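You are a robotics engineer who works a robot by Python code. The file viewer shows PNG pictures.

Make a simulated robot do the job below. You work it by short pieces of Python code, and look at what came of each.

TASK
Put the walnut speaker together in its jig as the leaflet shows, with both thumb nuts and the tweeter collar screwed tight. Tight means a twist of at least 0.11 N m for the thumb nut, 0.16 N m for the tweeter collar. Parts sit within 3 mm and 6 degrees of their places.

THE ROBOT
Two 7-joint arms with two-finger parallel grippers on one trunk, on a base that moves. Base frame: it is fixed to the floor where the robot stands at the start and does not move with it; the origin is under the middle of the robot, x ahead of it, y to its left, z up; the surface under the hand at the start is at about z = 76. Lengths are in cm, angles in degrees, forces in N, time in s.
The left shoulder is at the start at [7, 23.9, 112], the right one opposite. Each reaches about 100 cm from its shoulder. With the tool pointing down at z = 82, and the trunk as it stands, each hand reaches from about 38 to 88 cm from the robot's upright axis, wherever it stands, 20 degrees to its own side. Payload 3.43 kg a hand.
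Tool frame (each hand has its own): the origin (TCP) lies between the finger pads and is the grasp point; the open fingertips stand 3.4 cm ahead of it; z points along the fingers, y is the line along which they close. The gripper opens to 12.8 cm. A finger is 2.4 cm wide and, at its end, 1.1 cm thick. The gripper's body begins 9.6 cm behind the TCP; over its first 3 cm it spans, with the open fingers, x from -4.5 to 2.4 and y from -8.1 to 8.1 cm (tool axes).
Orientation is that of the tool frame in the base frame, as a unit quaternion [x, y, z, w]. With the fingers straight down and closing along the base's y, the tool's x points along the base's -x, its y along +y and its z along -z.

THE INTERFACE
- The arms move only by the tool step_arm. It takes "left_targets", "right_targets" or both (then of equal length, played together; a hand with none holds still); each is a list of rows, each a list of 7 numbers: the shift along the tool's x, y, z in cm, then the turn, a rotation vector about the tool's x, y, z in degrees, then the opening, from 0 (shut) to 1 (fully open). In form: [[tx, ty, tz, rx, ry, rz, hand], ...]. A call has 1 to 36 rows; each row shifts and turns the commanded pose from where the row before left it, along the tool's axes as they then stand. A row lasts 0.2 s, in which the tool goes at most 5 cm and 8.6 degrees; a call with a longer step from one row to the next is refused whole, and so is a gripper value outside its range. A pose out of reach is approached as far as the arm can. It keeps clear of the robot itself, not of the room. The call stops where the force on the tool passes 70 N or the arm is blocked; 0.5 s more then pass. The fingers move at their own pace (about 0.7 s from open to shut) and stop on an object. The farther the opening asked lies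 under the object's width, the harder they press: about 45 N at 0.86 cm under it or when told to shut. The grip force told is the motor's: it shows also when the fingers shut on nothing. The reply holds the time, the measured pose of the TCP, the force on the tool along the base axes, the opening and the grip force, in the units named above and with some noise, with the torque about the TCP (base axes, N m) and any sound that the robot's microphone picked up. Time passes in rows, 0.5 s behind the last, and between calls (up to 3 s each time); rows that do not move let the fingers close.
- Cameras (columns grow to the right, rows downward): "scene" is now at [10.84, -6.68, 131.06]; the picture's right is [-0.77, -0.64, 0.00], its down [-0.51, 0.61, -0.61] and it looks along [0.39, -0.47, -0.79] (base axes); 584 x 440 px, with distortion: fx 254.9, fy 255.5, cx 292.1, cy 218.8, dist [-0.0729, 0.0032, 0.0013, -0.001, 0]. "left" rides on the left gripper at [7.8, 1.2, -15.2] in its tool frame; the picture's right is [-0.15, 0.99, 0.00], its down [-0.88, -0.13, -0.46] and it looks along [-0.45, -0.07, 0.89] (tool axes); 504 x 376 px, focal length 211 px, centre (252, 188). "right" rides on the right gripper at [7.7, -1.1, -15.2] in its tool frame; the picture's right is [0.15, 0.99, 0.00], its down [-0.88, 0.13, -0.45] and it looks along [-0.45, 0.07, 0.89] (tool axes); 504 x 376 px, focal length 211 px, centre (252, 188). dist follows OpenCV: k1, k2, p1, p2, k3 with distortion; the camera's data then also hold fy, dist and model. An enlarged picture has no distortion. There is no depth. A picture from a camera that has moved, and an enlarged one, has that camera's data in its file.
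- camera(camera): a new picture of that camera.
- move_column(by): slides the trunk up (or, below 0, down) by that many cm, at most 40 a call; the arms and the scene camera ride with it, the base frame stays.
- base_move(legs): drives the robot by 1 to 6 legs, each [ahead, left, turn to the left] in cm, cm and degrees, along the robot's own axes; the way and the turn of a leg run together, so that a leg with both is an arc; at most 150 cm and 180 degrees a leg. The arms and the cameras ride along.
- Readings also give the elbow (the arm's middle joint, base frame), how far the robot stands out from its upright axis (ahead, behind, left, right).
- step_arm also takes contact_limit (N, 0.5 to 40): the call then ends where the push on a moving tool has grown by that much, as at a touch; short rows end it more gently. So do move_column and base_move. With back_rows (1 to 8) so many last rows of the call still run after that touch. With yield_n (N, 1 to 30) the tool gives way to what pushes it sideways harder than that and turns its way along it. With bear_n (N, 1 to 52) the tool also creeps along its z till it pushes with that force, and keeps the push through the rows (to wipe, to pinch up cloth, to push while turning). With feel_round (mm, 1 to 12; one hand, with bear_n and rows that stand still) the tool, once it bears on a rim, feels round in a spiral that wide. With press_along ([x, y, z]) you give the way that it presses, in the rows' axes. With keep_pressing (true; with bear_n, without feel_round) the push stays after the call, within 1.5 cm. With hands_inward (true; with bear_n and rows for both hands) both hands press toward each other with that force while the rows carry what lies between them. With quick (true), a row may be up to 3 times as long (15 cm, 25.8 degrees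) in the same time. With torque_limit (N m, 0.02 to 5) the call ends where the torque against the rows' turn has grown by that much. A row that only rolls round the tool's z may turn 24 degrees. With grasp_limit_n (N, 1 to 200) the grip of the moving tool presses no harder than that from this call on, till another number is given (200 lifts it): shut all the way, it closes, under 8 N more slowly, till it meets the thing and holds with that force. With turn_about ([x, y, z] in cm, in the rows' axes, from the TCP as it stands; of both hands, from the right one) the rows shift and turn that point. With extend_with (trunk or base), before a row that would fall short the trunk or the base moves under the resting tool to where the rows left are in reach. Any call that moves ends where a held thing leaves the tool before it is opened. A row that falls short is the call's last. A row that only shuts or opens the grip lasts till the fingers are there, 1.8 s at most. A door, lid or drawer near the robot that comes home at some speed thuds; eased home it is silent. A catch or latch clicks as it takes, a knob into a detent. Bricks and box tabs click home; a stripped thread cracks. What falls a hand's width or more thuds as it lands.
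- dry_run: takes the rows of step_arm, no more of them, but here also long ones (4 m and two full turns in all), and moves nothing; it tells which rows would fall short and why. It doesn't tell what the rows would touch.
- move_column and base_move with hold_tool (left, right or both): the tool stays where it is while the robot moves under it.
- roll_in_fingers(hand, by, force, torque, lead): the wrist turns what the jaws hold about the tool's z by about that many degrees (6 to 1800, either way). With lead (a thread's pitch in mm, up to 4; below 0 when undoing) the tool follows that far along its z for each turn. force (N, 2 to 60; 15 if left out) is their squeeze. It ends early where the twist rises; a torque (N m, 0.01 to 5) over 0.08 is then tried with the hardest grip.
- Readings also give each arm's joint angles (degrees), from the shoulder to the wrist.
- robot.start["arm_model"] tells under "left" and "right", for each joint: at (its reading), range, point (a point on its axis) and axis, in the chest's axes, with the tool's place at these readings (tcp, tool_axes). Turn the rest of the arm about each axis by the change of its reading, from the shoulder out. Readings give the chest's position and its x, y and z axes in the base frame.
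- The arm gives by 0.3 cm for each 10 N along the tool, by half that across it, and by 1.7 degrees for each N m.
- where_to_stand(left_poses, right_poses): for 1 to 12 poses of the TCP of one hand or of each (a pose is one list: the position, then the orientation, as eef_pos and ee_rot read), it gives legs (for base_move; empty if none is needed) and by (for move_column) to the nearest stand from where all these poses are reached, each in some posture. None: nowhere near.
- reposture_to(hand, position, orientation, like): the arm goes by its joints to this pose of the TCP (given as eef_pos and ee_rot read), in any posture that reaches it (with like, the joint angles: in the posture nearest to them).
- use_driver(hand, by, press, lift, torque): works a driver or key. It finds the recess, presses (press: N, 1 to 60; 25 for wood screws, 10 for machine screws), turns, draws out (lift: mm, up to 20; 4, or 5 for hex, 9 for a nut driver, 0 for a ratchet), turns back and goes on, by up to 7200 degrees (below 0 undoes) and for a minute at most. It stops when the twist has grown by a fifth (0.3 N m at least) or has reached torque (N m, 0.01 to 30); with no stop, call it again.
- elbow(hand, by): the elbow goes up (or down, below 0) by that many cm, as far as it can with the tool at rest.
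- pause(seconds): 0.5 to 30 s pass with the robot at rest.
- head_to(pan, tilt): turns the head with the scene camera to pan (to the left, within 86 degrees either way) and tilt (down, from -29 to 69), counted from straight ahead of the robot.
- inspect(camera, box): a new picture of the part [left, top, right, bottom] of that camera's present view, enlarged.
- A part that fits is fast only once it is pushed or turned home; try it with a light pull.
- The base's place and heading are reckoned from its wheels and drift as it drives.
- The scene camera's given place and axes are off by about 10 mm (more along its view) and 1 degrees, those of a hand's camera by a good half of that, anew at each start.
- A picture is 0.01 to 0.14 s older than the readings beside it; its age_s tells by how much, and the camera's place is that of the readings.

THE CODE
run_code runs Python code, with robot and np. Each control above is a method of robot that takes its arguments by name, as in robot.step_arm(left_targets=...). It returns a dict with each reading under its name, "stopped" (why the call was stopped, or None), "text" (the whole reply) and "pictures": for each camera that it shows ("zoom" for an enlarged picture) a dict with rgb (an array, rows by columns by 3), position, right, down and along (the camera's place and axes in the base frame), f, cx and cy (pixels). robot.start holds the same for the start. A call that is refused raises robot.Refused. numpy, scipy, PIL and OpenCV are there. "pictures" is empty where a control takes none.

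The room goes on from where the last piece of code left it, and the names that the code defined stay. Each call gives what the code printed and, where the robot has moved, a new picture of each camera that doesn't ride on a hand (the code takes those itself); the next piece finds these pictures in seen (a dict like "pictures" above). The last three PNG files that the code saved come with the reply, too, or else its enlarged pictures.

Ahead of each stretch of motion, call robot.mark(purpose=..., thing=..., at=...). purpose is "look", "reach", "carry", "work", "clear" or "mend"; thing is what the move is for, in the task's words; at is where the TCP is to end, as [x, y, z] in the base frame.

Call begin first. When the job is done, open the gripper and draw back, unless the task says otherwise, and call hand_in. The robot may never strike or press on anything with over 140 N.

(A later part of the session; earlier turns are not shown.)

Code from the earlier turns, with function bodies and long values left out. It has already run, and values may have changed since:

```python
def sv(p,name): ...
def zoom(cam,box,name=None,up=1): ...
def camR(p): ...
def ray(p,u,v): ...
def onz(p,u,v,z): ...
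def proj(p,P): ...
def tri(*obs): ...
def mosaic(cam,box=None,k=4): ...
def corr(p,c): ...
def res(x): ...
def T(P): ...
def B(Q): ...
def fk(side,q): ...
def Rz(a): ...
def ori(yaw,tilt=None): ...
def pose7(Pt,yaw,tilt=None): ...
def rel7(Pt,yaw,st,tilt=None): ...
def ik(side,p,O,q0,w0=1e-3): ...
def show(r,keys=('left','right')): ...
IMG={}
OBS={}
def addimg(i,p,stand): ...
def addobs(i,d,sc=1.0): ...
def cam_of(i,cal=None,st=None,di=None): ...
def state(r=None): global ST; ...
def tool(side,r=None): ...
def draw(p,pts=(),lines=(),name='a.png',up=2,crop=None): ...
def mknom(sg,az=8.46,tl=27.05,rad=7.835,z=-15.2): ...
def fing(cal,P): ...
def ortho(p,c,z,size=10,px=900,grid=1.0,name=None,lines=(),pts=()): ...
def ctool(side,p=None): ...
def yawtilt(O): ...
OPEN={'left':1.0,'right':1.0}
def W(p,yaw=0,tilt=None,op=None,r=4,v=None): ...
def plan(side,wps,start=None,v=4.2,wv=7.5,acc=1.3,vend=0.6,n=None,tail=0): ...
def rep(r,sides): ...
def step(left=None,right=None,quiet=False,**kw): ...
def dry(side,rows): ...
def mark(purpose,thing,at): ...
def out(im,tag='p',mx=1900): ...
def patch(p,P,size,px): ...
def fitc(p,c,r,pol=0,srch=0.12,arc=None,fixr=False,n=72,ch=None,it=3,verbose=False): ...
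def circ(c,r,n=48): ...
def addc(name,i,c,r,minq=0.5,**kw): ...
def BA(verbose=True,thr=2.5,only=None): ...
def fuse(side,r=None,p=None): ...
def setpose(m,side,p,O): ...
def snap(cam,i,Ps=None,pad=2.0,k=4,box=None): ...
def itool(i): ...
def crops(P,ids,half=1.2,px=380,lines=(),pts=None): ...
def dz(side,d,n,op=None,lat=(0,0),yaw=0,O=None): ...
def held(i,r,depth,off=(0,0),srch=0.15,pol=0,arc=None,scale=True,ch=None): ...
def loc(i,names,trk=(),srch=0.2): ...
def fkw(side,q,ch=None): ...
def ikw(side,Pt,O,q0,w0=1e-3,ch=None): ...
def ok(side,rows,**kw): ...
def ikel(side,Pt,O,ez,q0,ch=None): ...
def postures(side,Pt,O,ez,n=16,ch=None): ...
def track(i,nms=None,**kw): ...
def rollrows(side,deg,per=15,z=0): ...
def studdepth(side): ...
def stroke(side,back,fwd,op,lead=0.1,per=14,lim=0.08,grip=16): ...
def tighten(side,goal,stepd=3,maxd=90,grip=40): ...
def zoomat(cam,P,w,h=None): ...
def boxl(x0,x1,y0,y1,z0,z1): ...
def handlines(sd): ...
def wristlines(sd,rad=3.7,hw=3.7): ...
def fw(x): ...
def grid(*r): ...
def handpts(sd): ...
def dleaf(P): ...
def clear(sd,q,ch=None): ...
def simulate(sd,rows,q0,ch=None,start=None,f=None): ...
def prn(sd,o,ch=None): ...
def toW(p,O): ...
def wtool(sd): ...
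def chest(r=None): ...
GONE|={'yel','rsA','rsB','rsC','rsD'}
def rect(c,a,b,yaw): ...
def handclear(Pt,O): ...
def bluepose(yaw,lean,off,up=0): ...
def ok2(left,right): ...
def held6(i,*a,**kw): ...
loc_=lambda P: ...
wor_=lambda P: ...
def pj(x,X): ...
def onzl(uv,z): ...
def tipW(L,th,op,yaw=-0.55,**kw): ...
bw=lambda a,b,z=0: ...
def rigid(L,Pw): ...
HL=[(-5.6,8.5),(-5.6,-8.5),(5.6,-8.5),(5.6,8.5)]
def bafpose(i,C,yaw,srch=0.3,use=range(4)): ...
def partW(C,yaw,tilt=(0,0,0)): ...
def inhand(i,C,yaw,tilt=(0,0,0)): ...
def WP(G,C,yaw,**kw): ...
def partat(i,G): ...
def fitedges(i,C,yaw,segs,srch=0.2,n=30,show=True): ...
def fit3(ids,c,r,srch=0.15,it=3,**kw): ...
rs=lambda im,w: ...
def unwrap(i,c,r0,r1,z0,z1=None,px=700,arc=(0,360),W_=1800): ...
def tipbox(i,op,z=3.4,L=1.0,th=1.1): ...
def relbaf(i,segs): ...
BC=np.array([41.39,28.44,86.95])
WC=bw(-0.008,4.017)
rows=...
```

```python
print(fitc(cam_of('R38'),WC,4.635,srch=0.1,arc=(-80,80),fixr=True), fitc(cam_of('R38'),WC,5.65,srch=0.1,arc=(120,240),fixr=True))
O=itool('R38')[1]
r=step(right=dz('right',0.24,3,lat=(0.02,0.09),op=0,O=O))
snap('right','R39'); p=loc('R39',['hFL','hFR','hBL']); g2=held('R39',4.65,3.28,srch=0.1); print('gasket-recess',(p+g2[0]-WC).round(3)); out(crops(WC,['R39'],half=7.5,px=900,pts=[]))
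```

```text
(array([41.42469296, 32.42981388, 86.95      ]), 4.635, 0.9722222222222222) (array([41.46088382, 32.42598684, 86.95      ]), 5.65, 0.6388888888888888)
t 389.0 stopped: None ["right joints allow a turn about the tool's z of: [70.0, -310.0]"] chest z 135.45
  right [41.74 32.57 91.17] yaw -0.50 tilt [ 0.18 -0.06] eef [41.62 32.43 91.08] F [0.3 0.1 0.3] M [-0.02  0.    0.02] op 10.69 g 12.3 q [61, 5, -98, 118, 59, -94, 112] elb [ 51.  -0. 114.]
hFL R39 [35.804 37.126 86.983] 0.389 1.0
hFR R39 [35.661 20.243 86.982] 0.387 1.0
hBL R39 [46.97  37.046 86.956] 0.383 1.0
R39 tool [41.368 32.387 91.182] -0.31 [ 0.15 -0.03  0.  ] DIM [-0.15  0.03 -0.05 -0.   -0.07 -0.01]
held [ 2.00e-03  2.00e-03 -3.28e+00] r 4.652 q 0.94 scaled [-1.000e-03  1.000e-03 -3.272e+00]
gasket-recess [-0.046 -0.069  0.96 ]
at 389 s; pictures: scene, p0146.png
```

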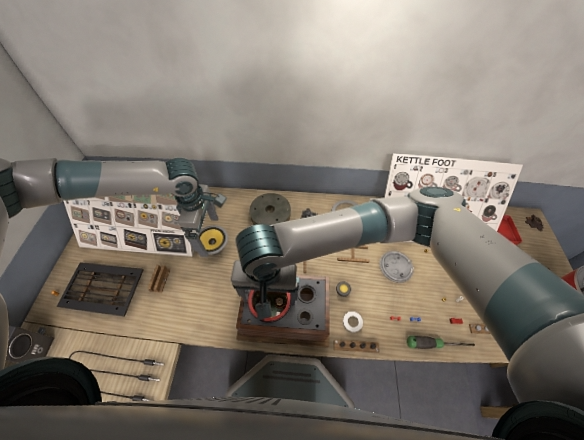

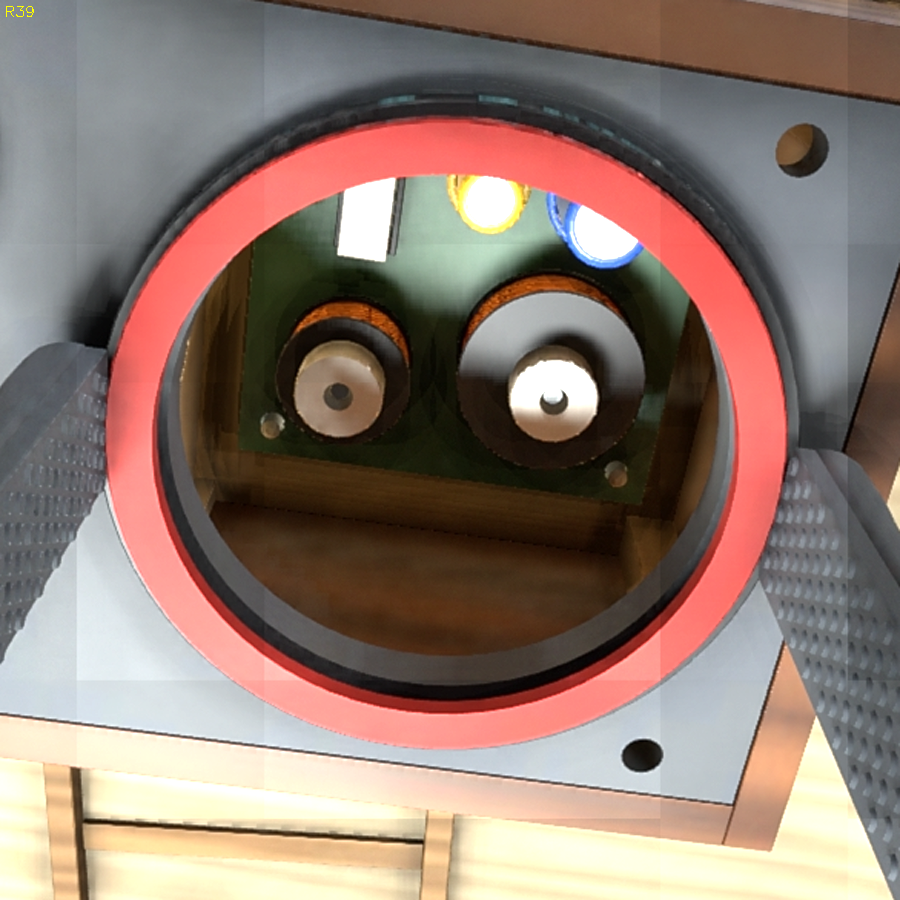

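```python
def bafin(i,use=range(4),srch=0.25):
    "baffle pose in picture i's own frame (depth from the hole pattern's size)"
    c=cam_of(i); o=T(c['position']); Ls=[];Ps=[]
    for k in use:
        cc,rr,q=fitc(c,bw(*HL[k]),0.39,srch=srch)
        if q>0.8 and abs(rr-0.39)<0.025: Ls.append(HL[k]); Ps.append(cc)
    x=rigid(Ls,Ps); C=np.r_[x[0],BC[2]]; C=o+(C-o)/x[2]
    print(i,'baffle',C.round(3),'yaw %.2f'%x[1],len(Ls),'res',np.abs(x[3]).max()); return lambda a,b,z=0:C+Rz(x[1])@np.array([a,b,z])
for i in ['R38','R39']:
    f=bafin(i); p=T(itool(i)[0]); g=held(i,4.65,3.28,srch=0.1)[0]; print('gasket top - ring top centre',(p+g-f(0,4,0.6)).round(3))
```

```text
R38 baffle [41.389 28.435 86.928] yaw -0.46 3 res 0.01
held [-2.00e-03 -6.00e-03 -3.28e+00] r 4.651 q 0.99 scaled [-0.004 -0.006 -3.275]
gasket top - ring top centre [-0.038 -0.114  0.67 ]
R39 baffle [41.385 28.437 86.924] yaw -0.51 3 res 0.02
held [ 2.00e-03  2.00e-03 -3.28e+00] r 4.652 q 0.94 scaled [-1.000e-03  1.000e-03 -3.272e+00]
gasket top - ring top centre [-0.053 -0.049  0.386]
at 389 s; pictures: none, as the robot has not moved
```

```python
O=itool('R39')[1]
r=step(right=dz('right',0.0,2,lat=(0.05,0.045),op=0,O=O)+dz('right',0.5,5,op=0,O=O),contact_limit=3)
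snap('right','R40'); f=bafin('R40'); p=T(itool('R40')[0]); g=held('R40',4.65,3.28,srch=0.1)[0]; print('gasket top - ring top centre',(p+g-f(0,4,0.6)).round(3)); out(crops(WC,['R40'],half=7.5,px=1200,pts=[]))
```

```text
t 390.8 stopped: stopped in row 6 (right hand): the force on the tool changed by as much as was asked; the commanded pose now lies on the row's line, as far along as the tool got ["right joints allow a turn about the tool's z of: [70.0, -310.0]", "stopped in row 6 (right hand): the force on the tool changed by as much as was asked; the commanded pose now lies on the row's line, as far along as the tool got"] chest z 135.45
  right [41.73 32.45 91.01] yaw -0.49 tilt [0.03 0.04] eef [41.72 32.42 91.03] F [-1.   0.7 -0.3] M [-0.01  0.01  0.  ] op 10.69 g 12.7 q [61, 5, -98, 117, 59, -94, 112] elb [ 51.   0. 114.]
R40 baffle [41.377 28.474 86.904] yaw -0.47 3 res 0.03
held [-3.00e-03  1.00e-03 -3.28e+00] r 4.651 q 0.99 scaled [-5.000e-03  1.000e-03 -3.276e+00]
gasket top - ring top centre [-0.031  0.012  0.243]
at 391 s; pictures: scene, p0147.png
```

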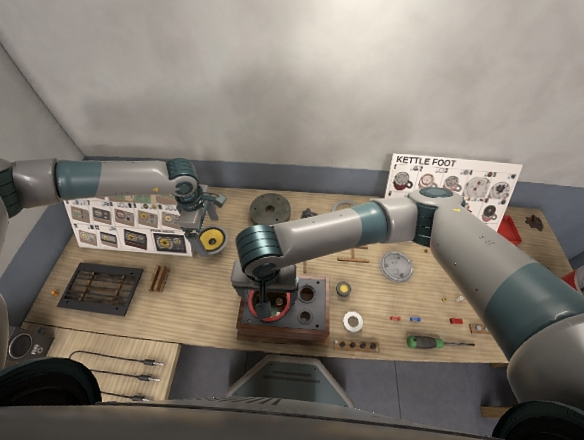

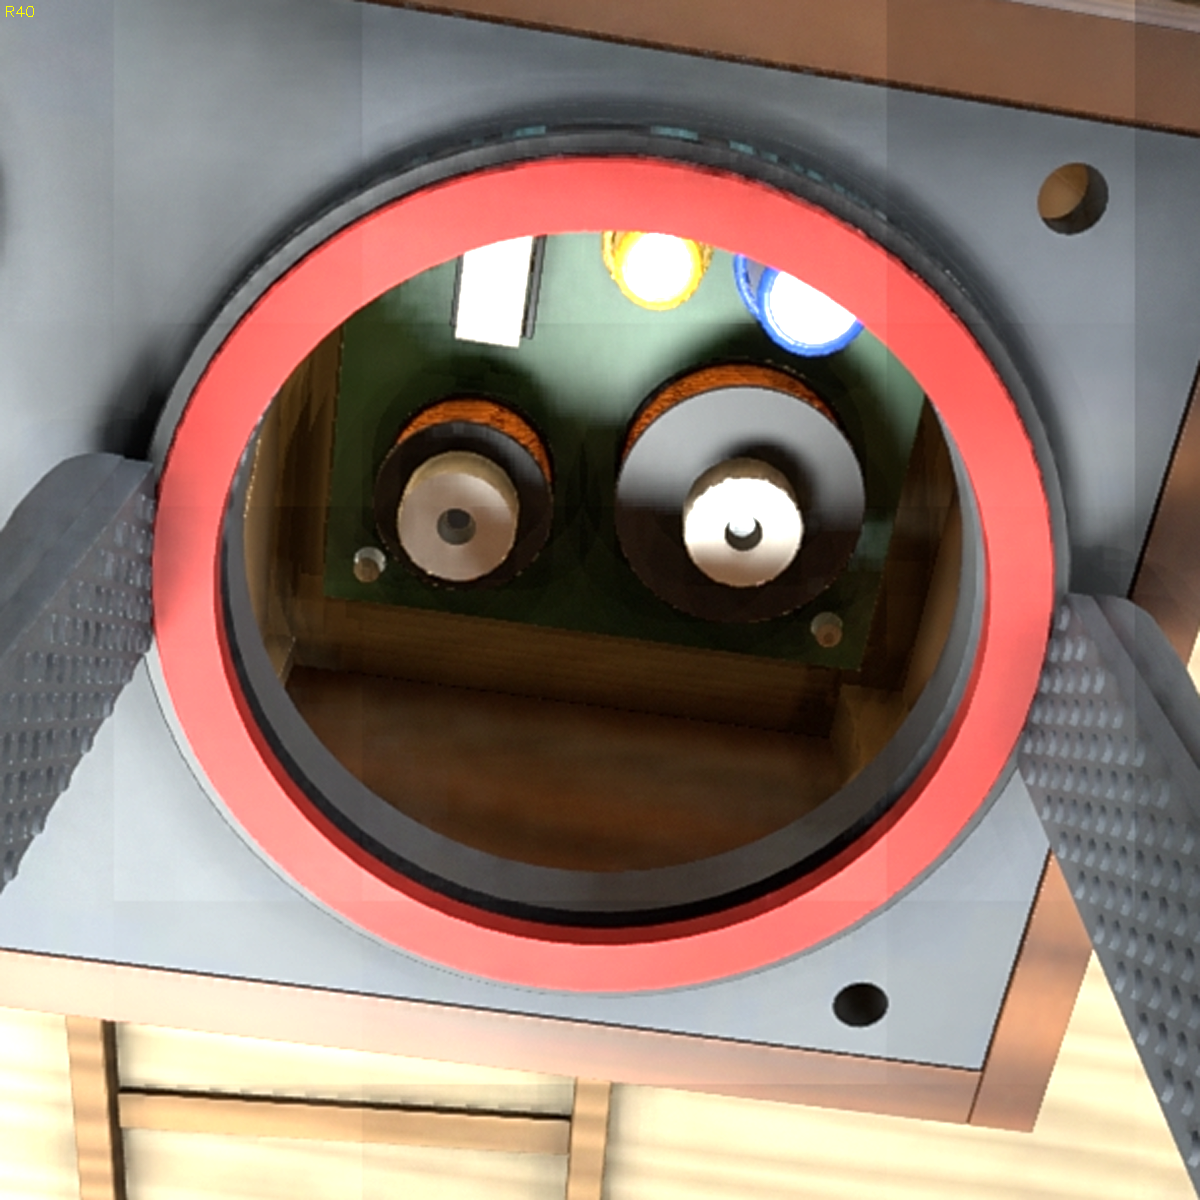

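```python
mark('clear','gasket',(WC[0],WC[1],91.0))
r=step(right=[[0,0,0,0,0,0,11.25/12.8]]*2)
snap('right','R41'); f=bafin('R41'); p=T(itool('R41')[0]); g=held('R41',4.65,3.8,srch=0.2)[0]; print('gasket top - baffle top centre',(p+g-f(0,4,0)).round(3)); out(crops(WC,['R41'],half=7.5,px=1200,pts=[]))
```

```text
t 391.6 stopped: None ["right joints allow a turn about the tool's z of: [70.0, -310.0]"] chest z 135.46
  right [41.74 32.53 91.13] yaw -0.41 tilt [0.01 0.07] eef [41.64 32.54 91.11] F [ 0.  -0.1 -0.4] M [-0.03  0.01 -0.02] op 11.23 g 0.1 q [61, 5, -98, 117, 59, -94, 112] elb [ 51.   0. 114.]
R41 baffle [41.342 28.503 86.982] yaw -0.42 3 res 0.02
held [-0.004 -0.073 -3.8  ] r 4.656 q 0.96 scaled [-0.016 -0.074 -3.773]
gasket top - baffle top centre [-0.036  0.009  0.365]
at 392 s; pictures: scene, p0148.png
```

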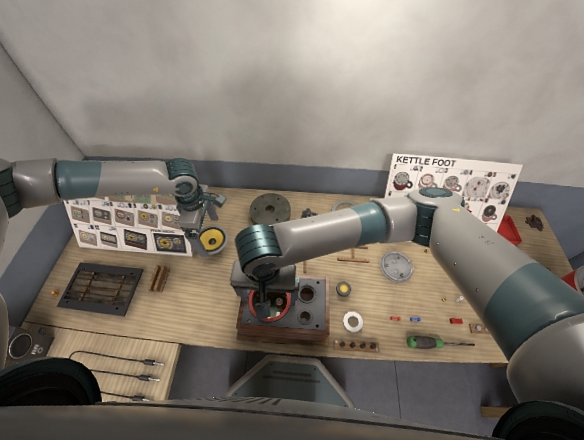

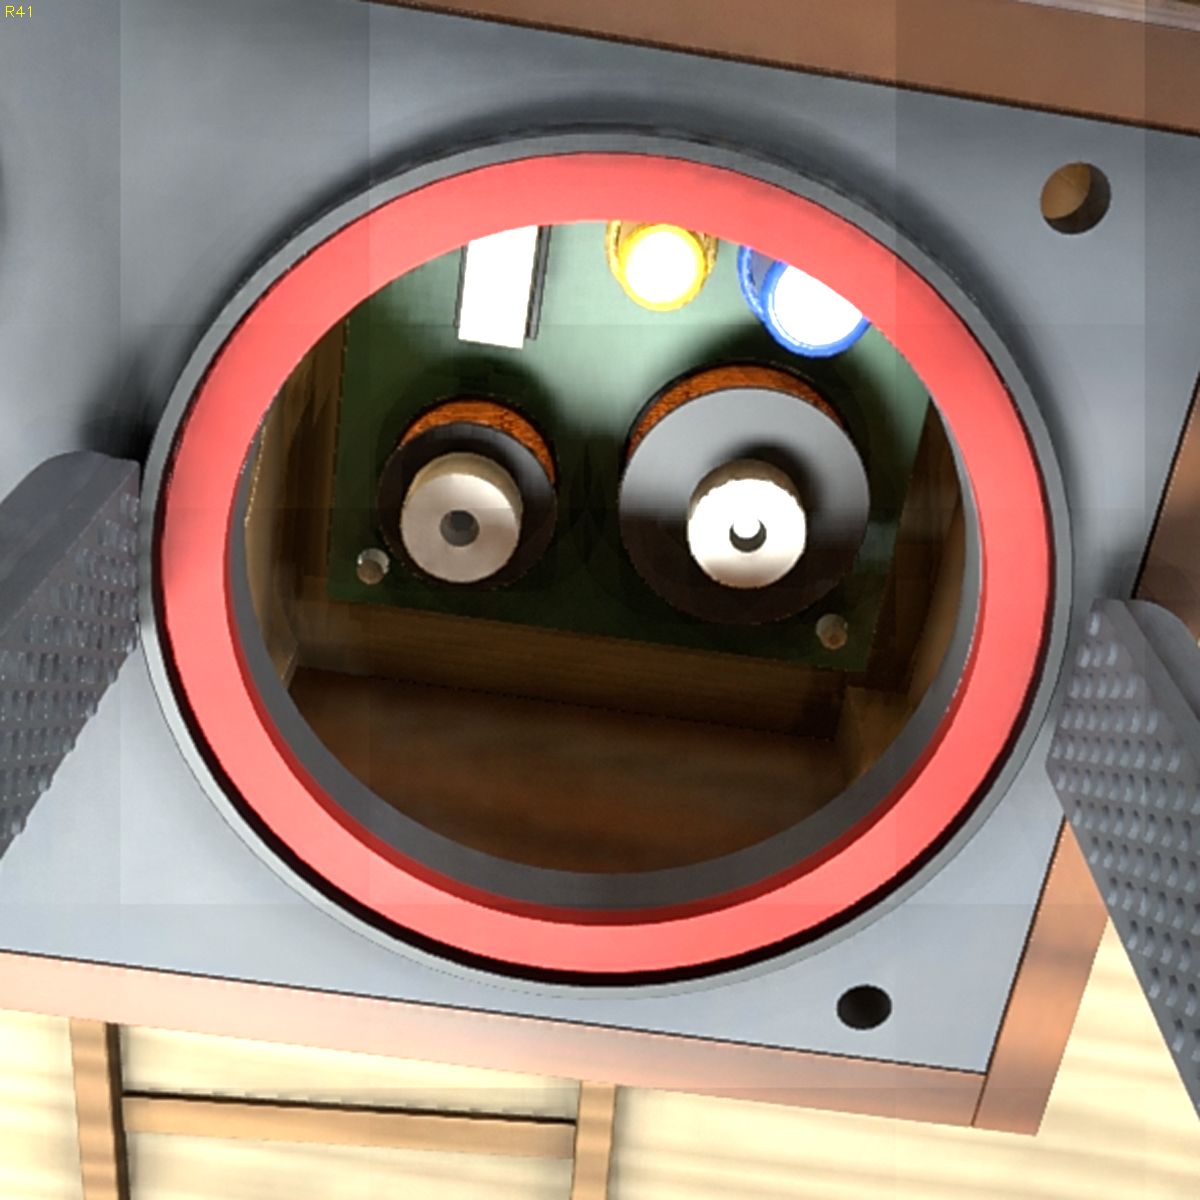

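```python
mark('work','gasket',(WC[0],WC[1],90.65))
O=itool('R41')[1]
r=step(right=dz('right',-0.05,1,op=8.2,lat=(0.02,-0.05),O=O)+dz('right',0.3,2,op=8.2,O=O)+dz('right',0.7,5,op=8.2,O=O),contact_limit=7)
snap('right','R42'); f=bafin('R42'); p=T(itool('R42')[0]); print(p-f(0,4,0)); out(crops(WC,['R42'],half=7.5,px=800,pts=[]))
```

```text
t 395.1 stopped: stopped in row 6 (right hand): the force on the tool changed by as much as was asked; the commanded pose now lies on the row's line, as far along as the tool got ["right joints allow a turn about the tool's z of: [80.0, -310.0]", "stopped in row 6 (right hand): the force on the tool changed by as much as was asked; the commanded pose now lies on the row's line, as far along as the tool got"] chest z 135.44
  right [41.75 32.39 90.95] yaw -0.49 tilt [-0.01 -0.2 ] eef [41.83 32.43 90.76] F [-0.4  0.7 -0.6] M [0.01 0.01 0.04] op 8.21 g 0.3 q [60, 5, -98, 117, 58, -94, 112] elb [ 51.  -0. 114.]
R42 baffle [41.417 28.508 86.949] yaw -0.45 4 res 0.01
[ 3.25933622e-03 -4.46327955e-02  3.90386010e+00]
at 395 s; pictures: scene, p0149.png
```

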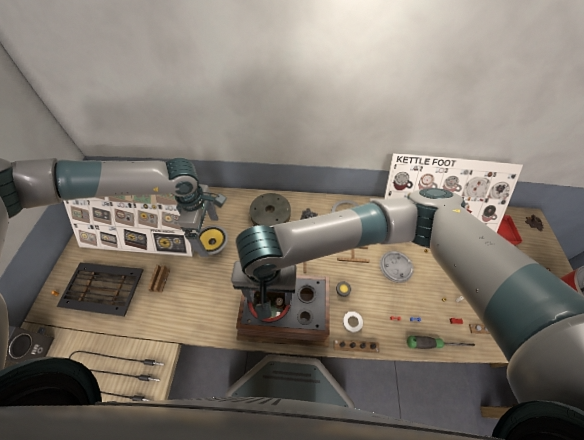

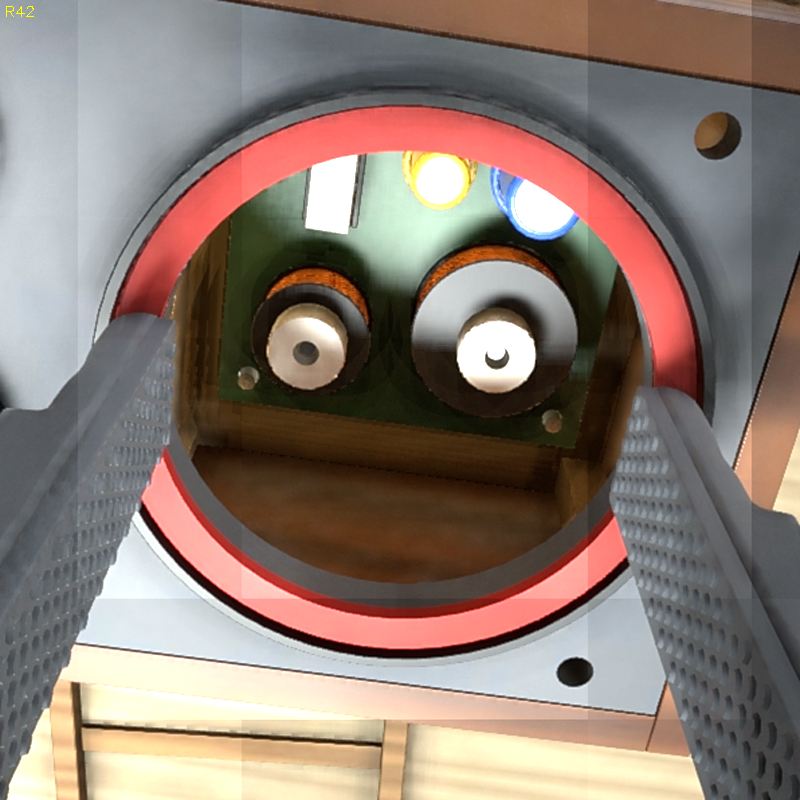

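```python
print('tweeter flange'); tw,twr=fit3(['R26','R28','R17','L32','S16','R16'],(48.7,11.3,78.3),2.2,srch=0.2,pol=1,ch=(1,1,-1))
print('dome base'); fit3(['R26','R28','R17','L32','S16','R16','R35'],(48.7,11.3,78.3),1.15,srch=0.2,pol=-1,ch=(1,1,-1))
print('collar in'); cl,clr=fit3(['R26','R28','R17','L32','S16','R22','R24'],(39.6,8.8,77.0),1.5,srch=0.2,pol=1)
print('collar out'); fit3(['R26','R28','R17','L32','S16','R22','R24'],(39.6,8.8,77.0),2.8,srch=0.2,pol=-1)
snap('left','L41'); held('L41',5.4,5.25,srch=0.25); held('L41',4.594,5.25,srch=0.25,pol=1)
out(np.vstack([unwrap('L35',tw,twr,twr,78.8,75.8,px=450,arc=(30,170)),unwrap('R16',tw,twr,twr,78.8,75.8,px=450,arc=(-160,-20)),unwrap('R21',cl,2.8,2.8,77.5,75.7,px=300,arc=(-30,140)),unwrap('R18',cl,2.8,2.8,77.5,75.7,px=300,arc=(60,200))]))
```

```text
tweeter flange
c [48.701 11.315 78.546] r 2.201 [('R26', [0.01, -0.01], np.float64(2.2), 0.72), ('R28', [0.01, -0.02], np.float64(2.2), 0.71), ('R17', [-0.02, 0.03], np.float64(2.2), 0.53), ('L32', [-0.01, 0.03], np.float64(2.2), 0.69), ('S16', [-0.02, -0.02], np.float64(2.21), 0.76), ('R16', [0.02, 0.02], np.float64(2.2), 0.71)]
dome base
c [48.702 11.323 78.614] r 1.199 [('R26', [0.0, -0.02], np.float64(1.2), 0.99), ('R28', [0.01, -0.03], np.float64(1.2), 0.85), ('R17', [-0.02, 0.01], np.float64(1.2), 0.99), ('L32', [-0.0, 0.02], np.float64(1.2), 0.99), ('S16', [-0.04, -0.04], np.float64(1.19), 0.9), ('R16', [0.02, 0.02], np.float64(1.21), 0.89), ('R35', [0.04, 0.05], np.float64(1.2), 0.78)]
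collar in
c [39.572  8.794 77.106] r 1.590 [('R26', [0.0, -0.01], np.float64(1.59), 1.0), ('R28', [-0.0, -0.02], np.float64(1.59), 1.0), ('R17', [-0.01, 0.02], np.float64(1.59), 1.0), ('L32', [0.02, 0.03], np.float64(1.59), 1.0), ('S16', [-0.03, -0.03], np.float64(1.59), 0.93), ('R22', [0.01, 0.0], np.float64(1.59), 1.0), ('R24', [0.01, 0.01], np.float64(1.59), 1.0)]
collar out
c [39.571  8.791 77.102] r 2.819 [('R26', [0.01, -0.0], np.float64(2.82), 0.9), ('R28', [-0.0, -0.01], np.float64(2.81), 0.85), ('R17', [-0.01, 0.02], np.float64(2.81), 0.79), ('L32', [0.0, 0.02], np.float64(2.83), 0.64), ('S16', [-0.03, -0.02], np.float64(2.82), 0.94), ('R22', [0.02, 0.0], np.float64(2.82), 0.9), ('R24', [0.02, 0.01], np.float64(2.82), 0.9)]
held [-0.011  0.065 -5.25 ] r 5.42 q 0.83 scaled [-0.015  0.036 -5.174]
held [-0.011  0.073 -5.25 ] r 4.613 q 1.0 scaled [-0.017  0.04  -5.164]
at 395 s; pictures: p0150.png
```

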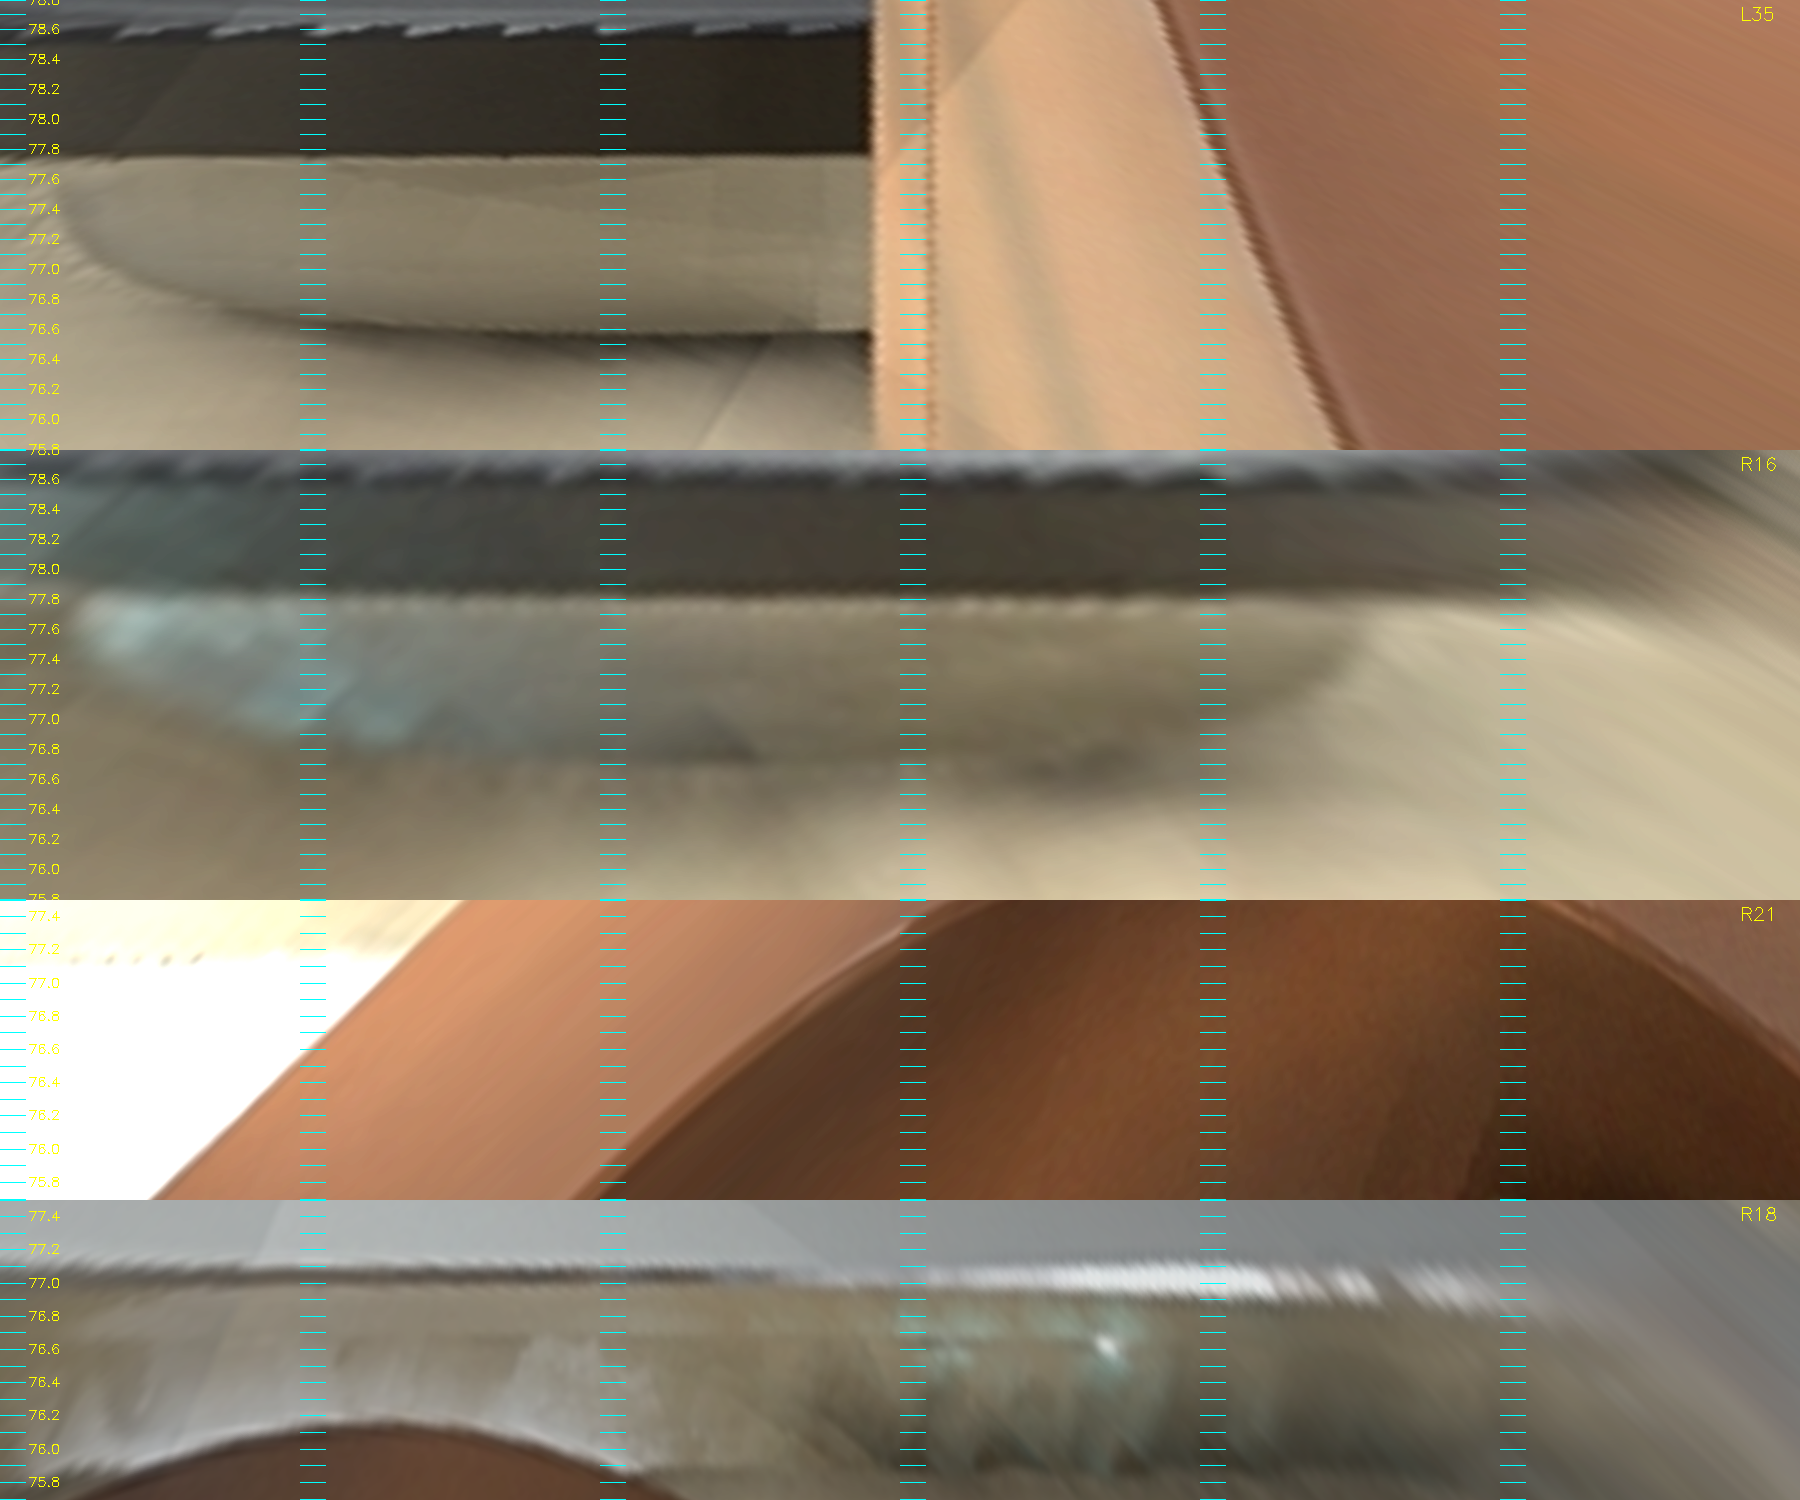

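```python
mark('reach','tweeter',(48.70,11.32,81.75))
R_=plan('right',[W((41.5,32.2,93.2),-0.3,r=1.8,op=7.5),W((48.5,11.6,92.8),0,op=5.4,r=2.5),W((48.70,11.32,82.7),0,op=5.4)],start=itool('R42'))
prn('right',simulate('right',R_,r['right_joint angles']))
L_=dz('left',2.05,6,lat=(-0.015,0.04),op=11.6,O=itool('L41')[1]); L_=[[0]*6+[OPEN['left']]]*(len(R_)-6)+L_
ok2(L_,R_); r=step(left=L_,right=R_)
snap('right','R43'); snap('left','L42')
held('R43',1.2,4.1,srch=0.25,pol=-1,ch=(1,1,-1)); held('R43',2.2,4.1,srch=0.2,pol=1,ch=(1,1,-1)); held('L42',5.4,3.1,srch=0.2); held('L42',4.594,3.1,srch=0.2,pol=1)
print(T(itool('R43')[0]),T(itool('L42')[0]))
out(IMG['R43']); out(IMG['L42'])
```

```text
[41.3 32.4 92.3] [61, 5, -97, 118, 60, -95, 112] 0.0 [ 51.   0. 115.] [31.3 40.  42.8 42.7]
[42.  30.3 93.3] [62, 8, -96, 121, 61, -95, 112] 0.0 [ 52.  -2. 115.] [32.9 41.3 42.1 42. ]
[43.2 26.8 93.2] [63, 14, -96, 123, 61, -94, 109] 0.0 [ 51.  -6. 116.] [35.3 43.  40.9 40.8]
[44.5 23.  93.2] [64, 20, -96, 126, 61, -92, 106] 0.0 [ 51. -10. 117.] [38.  45.1 39.6 39.5]
[45.8 19.1 93.1] [65, 25, -96, 127, 61, -90, 101] 0.0 [ 49. -14. 118.] [40.5 47.4 38.3 38.2]
[47.1 15.3 93. ] [66, 31, -96, 128, 62, -88, 97] 0.0 [ 48. -18. 119.] [43.3 49.9 37.  36.9]
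[48.2 11.9 91.9] [65, 36, -97, 127, 61, -85, 92] 0.0 [ 46. -22. 120.] [45.7 52.  35.8 35.7]
[48.4 11.5 88.4] [63, 36, -99, 123, 57, -82, 90] 0.0 [ 45. -22. 118.] [45.3 51.4 35.6 35.6]
[48.5 11.5 85.7] [61, 36, -100, 120, 55, -80, 89] 0.0 [ 45. -21. 117.] [44.9 50.8 35.6 35.5]
[48.5 11.4 83.9] [59, 35, -101, 118, 53, -78, 88] 0.0 [ 44. -21. 116.] [44.7 50.5 35.5 35.5]
[48.5 11.4 82.9] [58, 35, -101, 117, 53, -78, 87] 0.0 [ 44. -21. 116.] [44.5 50.3 35.5 35.5]
t 398.1 stopped: None ["left joints allow a turn about the tool's z of: [150.0, -210.0]", "right joints allow a turn about the tool's z of: [130.0, -280.0]"] chest z 135.53
  left [61.82 54.02 84.61] yaw 89.67 tilt [ 0.1  -0.01] eef [61.72 53.99 84.54] F [-0.6 -0.1 -0.5] M [ 0.01  0.03 -0.01] op 11.6 g 0.0 q [68, 49, -102, 102, -112, 65, -29] elb [ 44.  79. 124.]
  right [48.91 11.28 82.86] yaw -0.02 tilt [-0.06  0.09] eef [48.98 11.2  82.77] F [-0.   0.5  0.4] M [0.02 0.01 0.01] op 5.5 g 0.1 q [58, 35, -101, 117, 53, -78, 87] elb [ 44. -21. 115.]
held [-0.006 -0.035 -4.1  ] r 1.192 q 1.0 scaled [ 0.047 -0.029 -4.226]
held [-0.029 -0.038 -4.1  ] r 2.184 q 0.93 scaled [ 0.032 -0.032 -4.245]
held [-0.047 -0.045 -3.1  ] r 5.386 q 0.71 scaled [-0.044 -0.025 -3.148]
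held [-0.046 -0.034 -3.1  ] r 4.588 q 0.88 scaled [-0.044 -0.024 -3.125]
[48.67129503 11.31015593 82.81307062] [61.3668687  54.11290415 84.57652786]
at 398 s; pictures: scene, p0151.png, p0152.png
```

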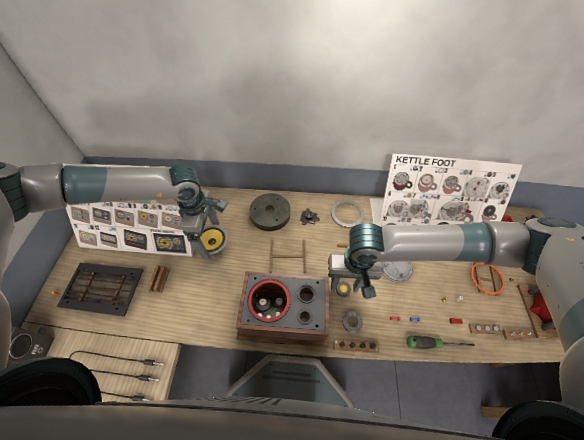

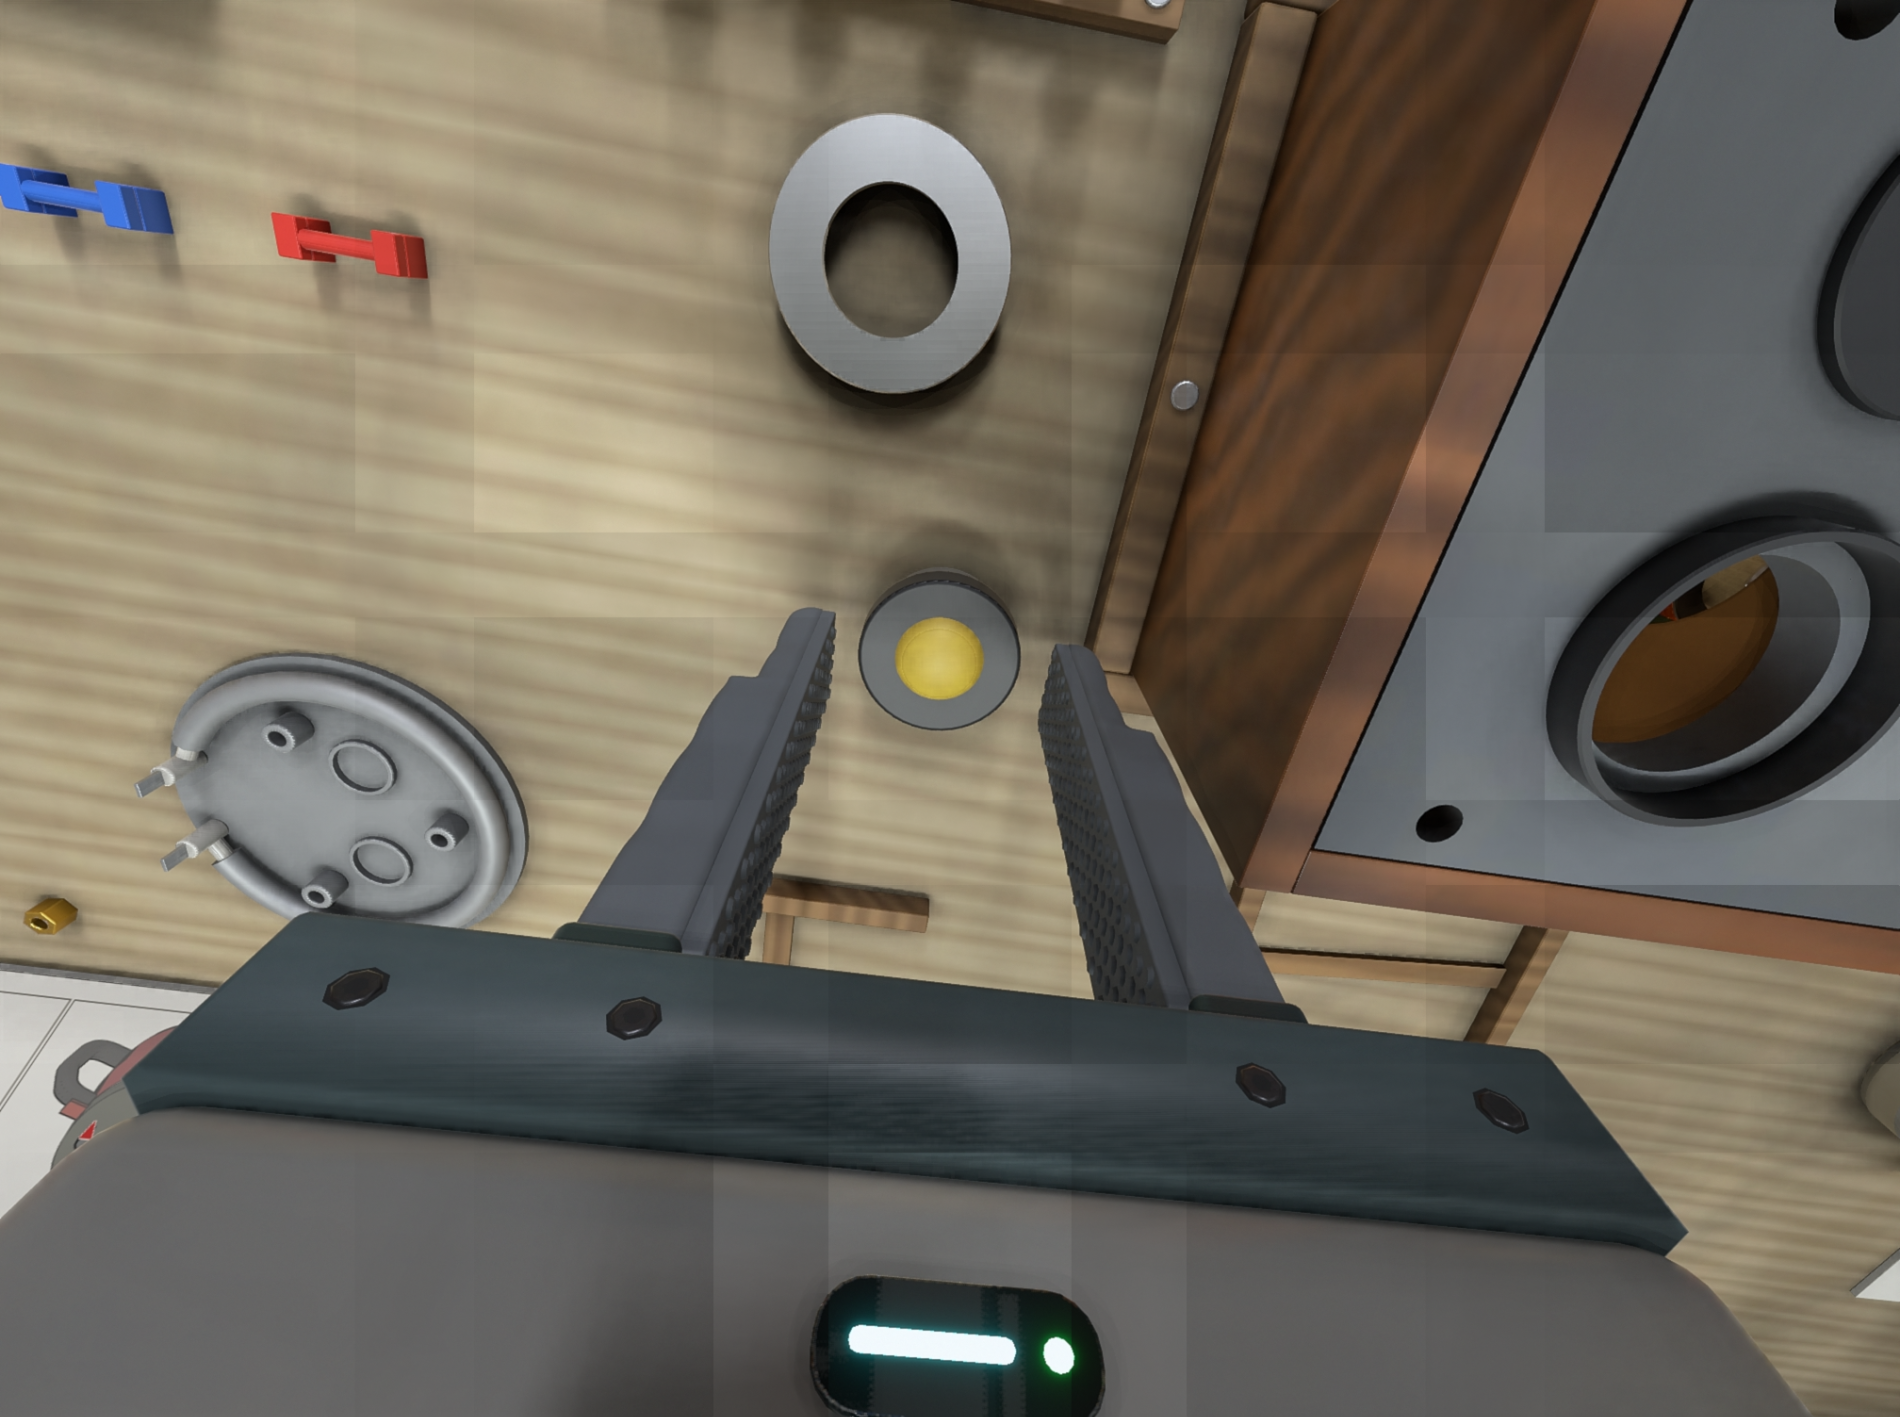

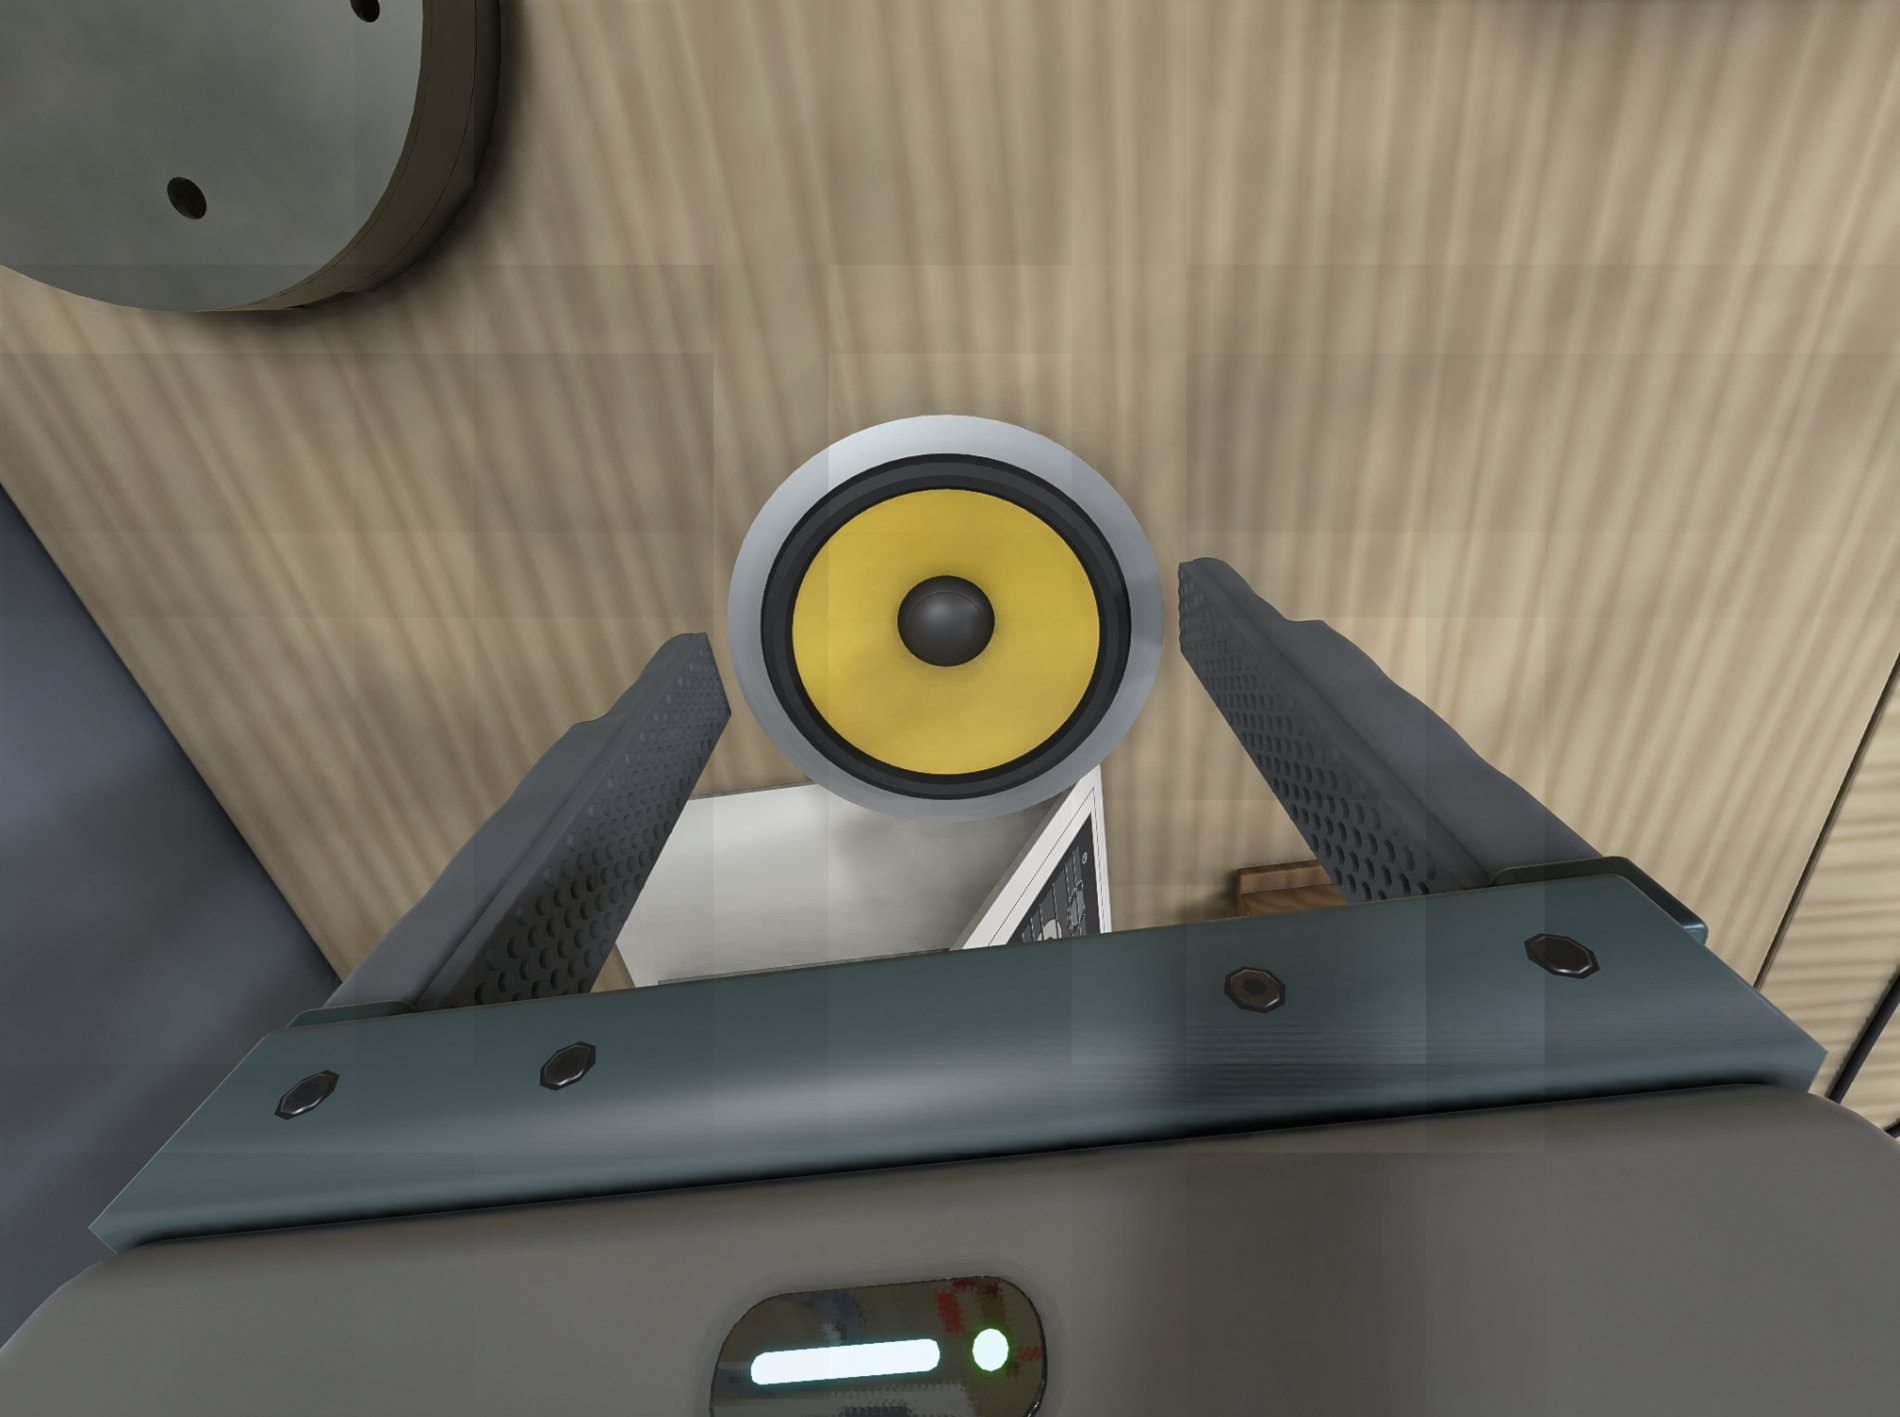

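```python
r=step(right=dz('right',1.06,3,lat=(0.03,-0.01),op=5.1,O=itool('R43')[1])+[[0]*7],grasp_limit_n=25)
assert 4.1<r['right_opening']<4.5
snap('right','R44'); g=held('R44',1.2,3.15,srch=0.2,pol=-1,ch=(1,1,-1))[0]; held('R44',2.2,3.15,srch=0.15,pol=1,ch=(1,1,-1))
assert g[2]>-3.27
GONE.add('dome'); TC=bw(2.2,-5.6); print(TC)
mark('carry','tweeter',(TC[0],TC[1],91.2))
rows=ok('right',plan('right',[W((48.6,11.4,92.0),0,r=2.5),W((47,15,95.6),0,r=3),W((TC[0]-g[0],TC[1]-g[1],95.2),0,r=1.0),W((TC[0]-g[0],TC[1]-g[1],93.1),0)],start=itool('R44'),v=3.6,vend=0.3))
prn('right',simulate('right',rows,r['right_joint angles']))
```

```text
t 400.0 stopped: None ["right joints allow a turn about the tool's z of: [140.0, -280.0]"] chest z 135.53
  right [49.14 11.14 81.7 ] yaw -0.01 tilt [-0.22  0.05] eef [49.13 11.1  81.63] F [ 0.5 -0.1 -0.5] M [-0.    0.01 -0.01] op 4.28 g 22.3 q [57, 35, -101, 115, 52, -77, 86] elb [ 44. -21. 115.]
held [-3.60e-02 -2.00e-03 -3.15e+00] r 1.202 q 0.99 scaled [-0.053 -0.004 -3.112]
held [-0.061 -0.006 -3.15 ] r 2.203 q 0.92 scaled [-0.071 -0.007 -3.128]
[43.5459503  22.82289414 86.95      ]
[48.4 11.4 83.2] [58, 35, -100, 117, 53, -78, 87] 0.0 [ 44. -21. 116.] [44.6 50.3 35.5 35.5]
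[48.4 11.4 85.7] [60, 36, -99, 120, 55, -81, 88] 0.0 [ 45. -21. 117.] [44.9 50.8 35.6 35.5]
[48.3 11.5 89.1] [63, 36, -98, 124, 58, -83, 90] 0.0 [ 45. -22. 118.] [45.5 51.6 35.7 35.6]
[47.9 12.2 92.4] [65, 36, -96, 127, 61, -86, 92] 0.0 [ 46. -21. 120.] [45.7 52.  36.1 36. ]
[46.9 14.4 94.8] [67, 32, -95, 129, 64, -89, 97] 0.0 [ 48. -19. 120.] [44.6 51.2 37.1 37. ]
[45.6 17.5 95.6] [67, 28, -95, 130, 64, -92, 101] 0.0 [ 49. -16. 120.] [42.7 49.6 38.4 38.3]
[44.3 20.4 95.5] [66, 23, -95, 130, 64, -93, 105] 0.0 [ 50. -13. 119.] [40.8 47.9 39.7 39.6]
[43.4 22.5 95.3] [65, 20, -95, 129, 63, -94, 108] 0.0 [ 51. -10. 118.] [39.4 46.7 40.6 40.5]
[43.2 23.  94. ] [64, 19, -96, 128, 61, -94, 108] 0.0 [ 51. -10. 117.] [38.7 46.  40.8 40.7]
[43.2 23.  93.3] [63, 19, -97, 127, 61, -93, 107] 0.0 [ 50. -10. 117.] [38.6 45.8 40.8 40.7]
at 400 s; pictures: scene, 2446_zoom.png, 2447_zoom.png, 2448_zoom.png
```

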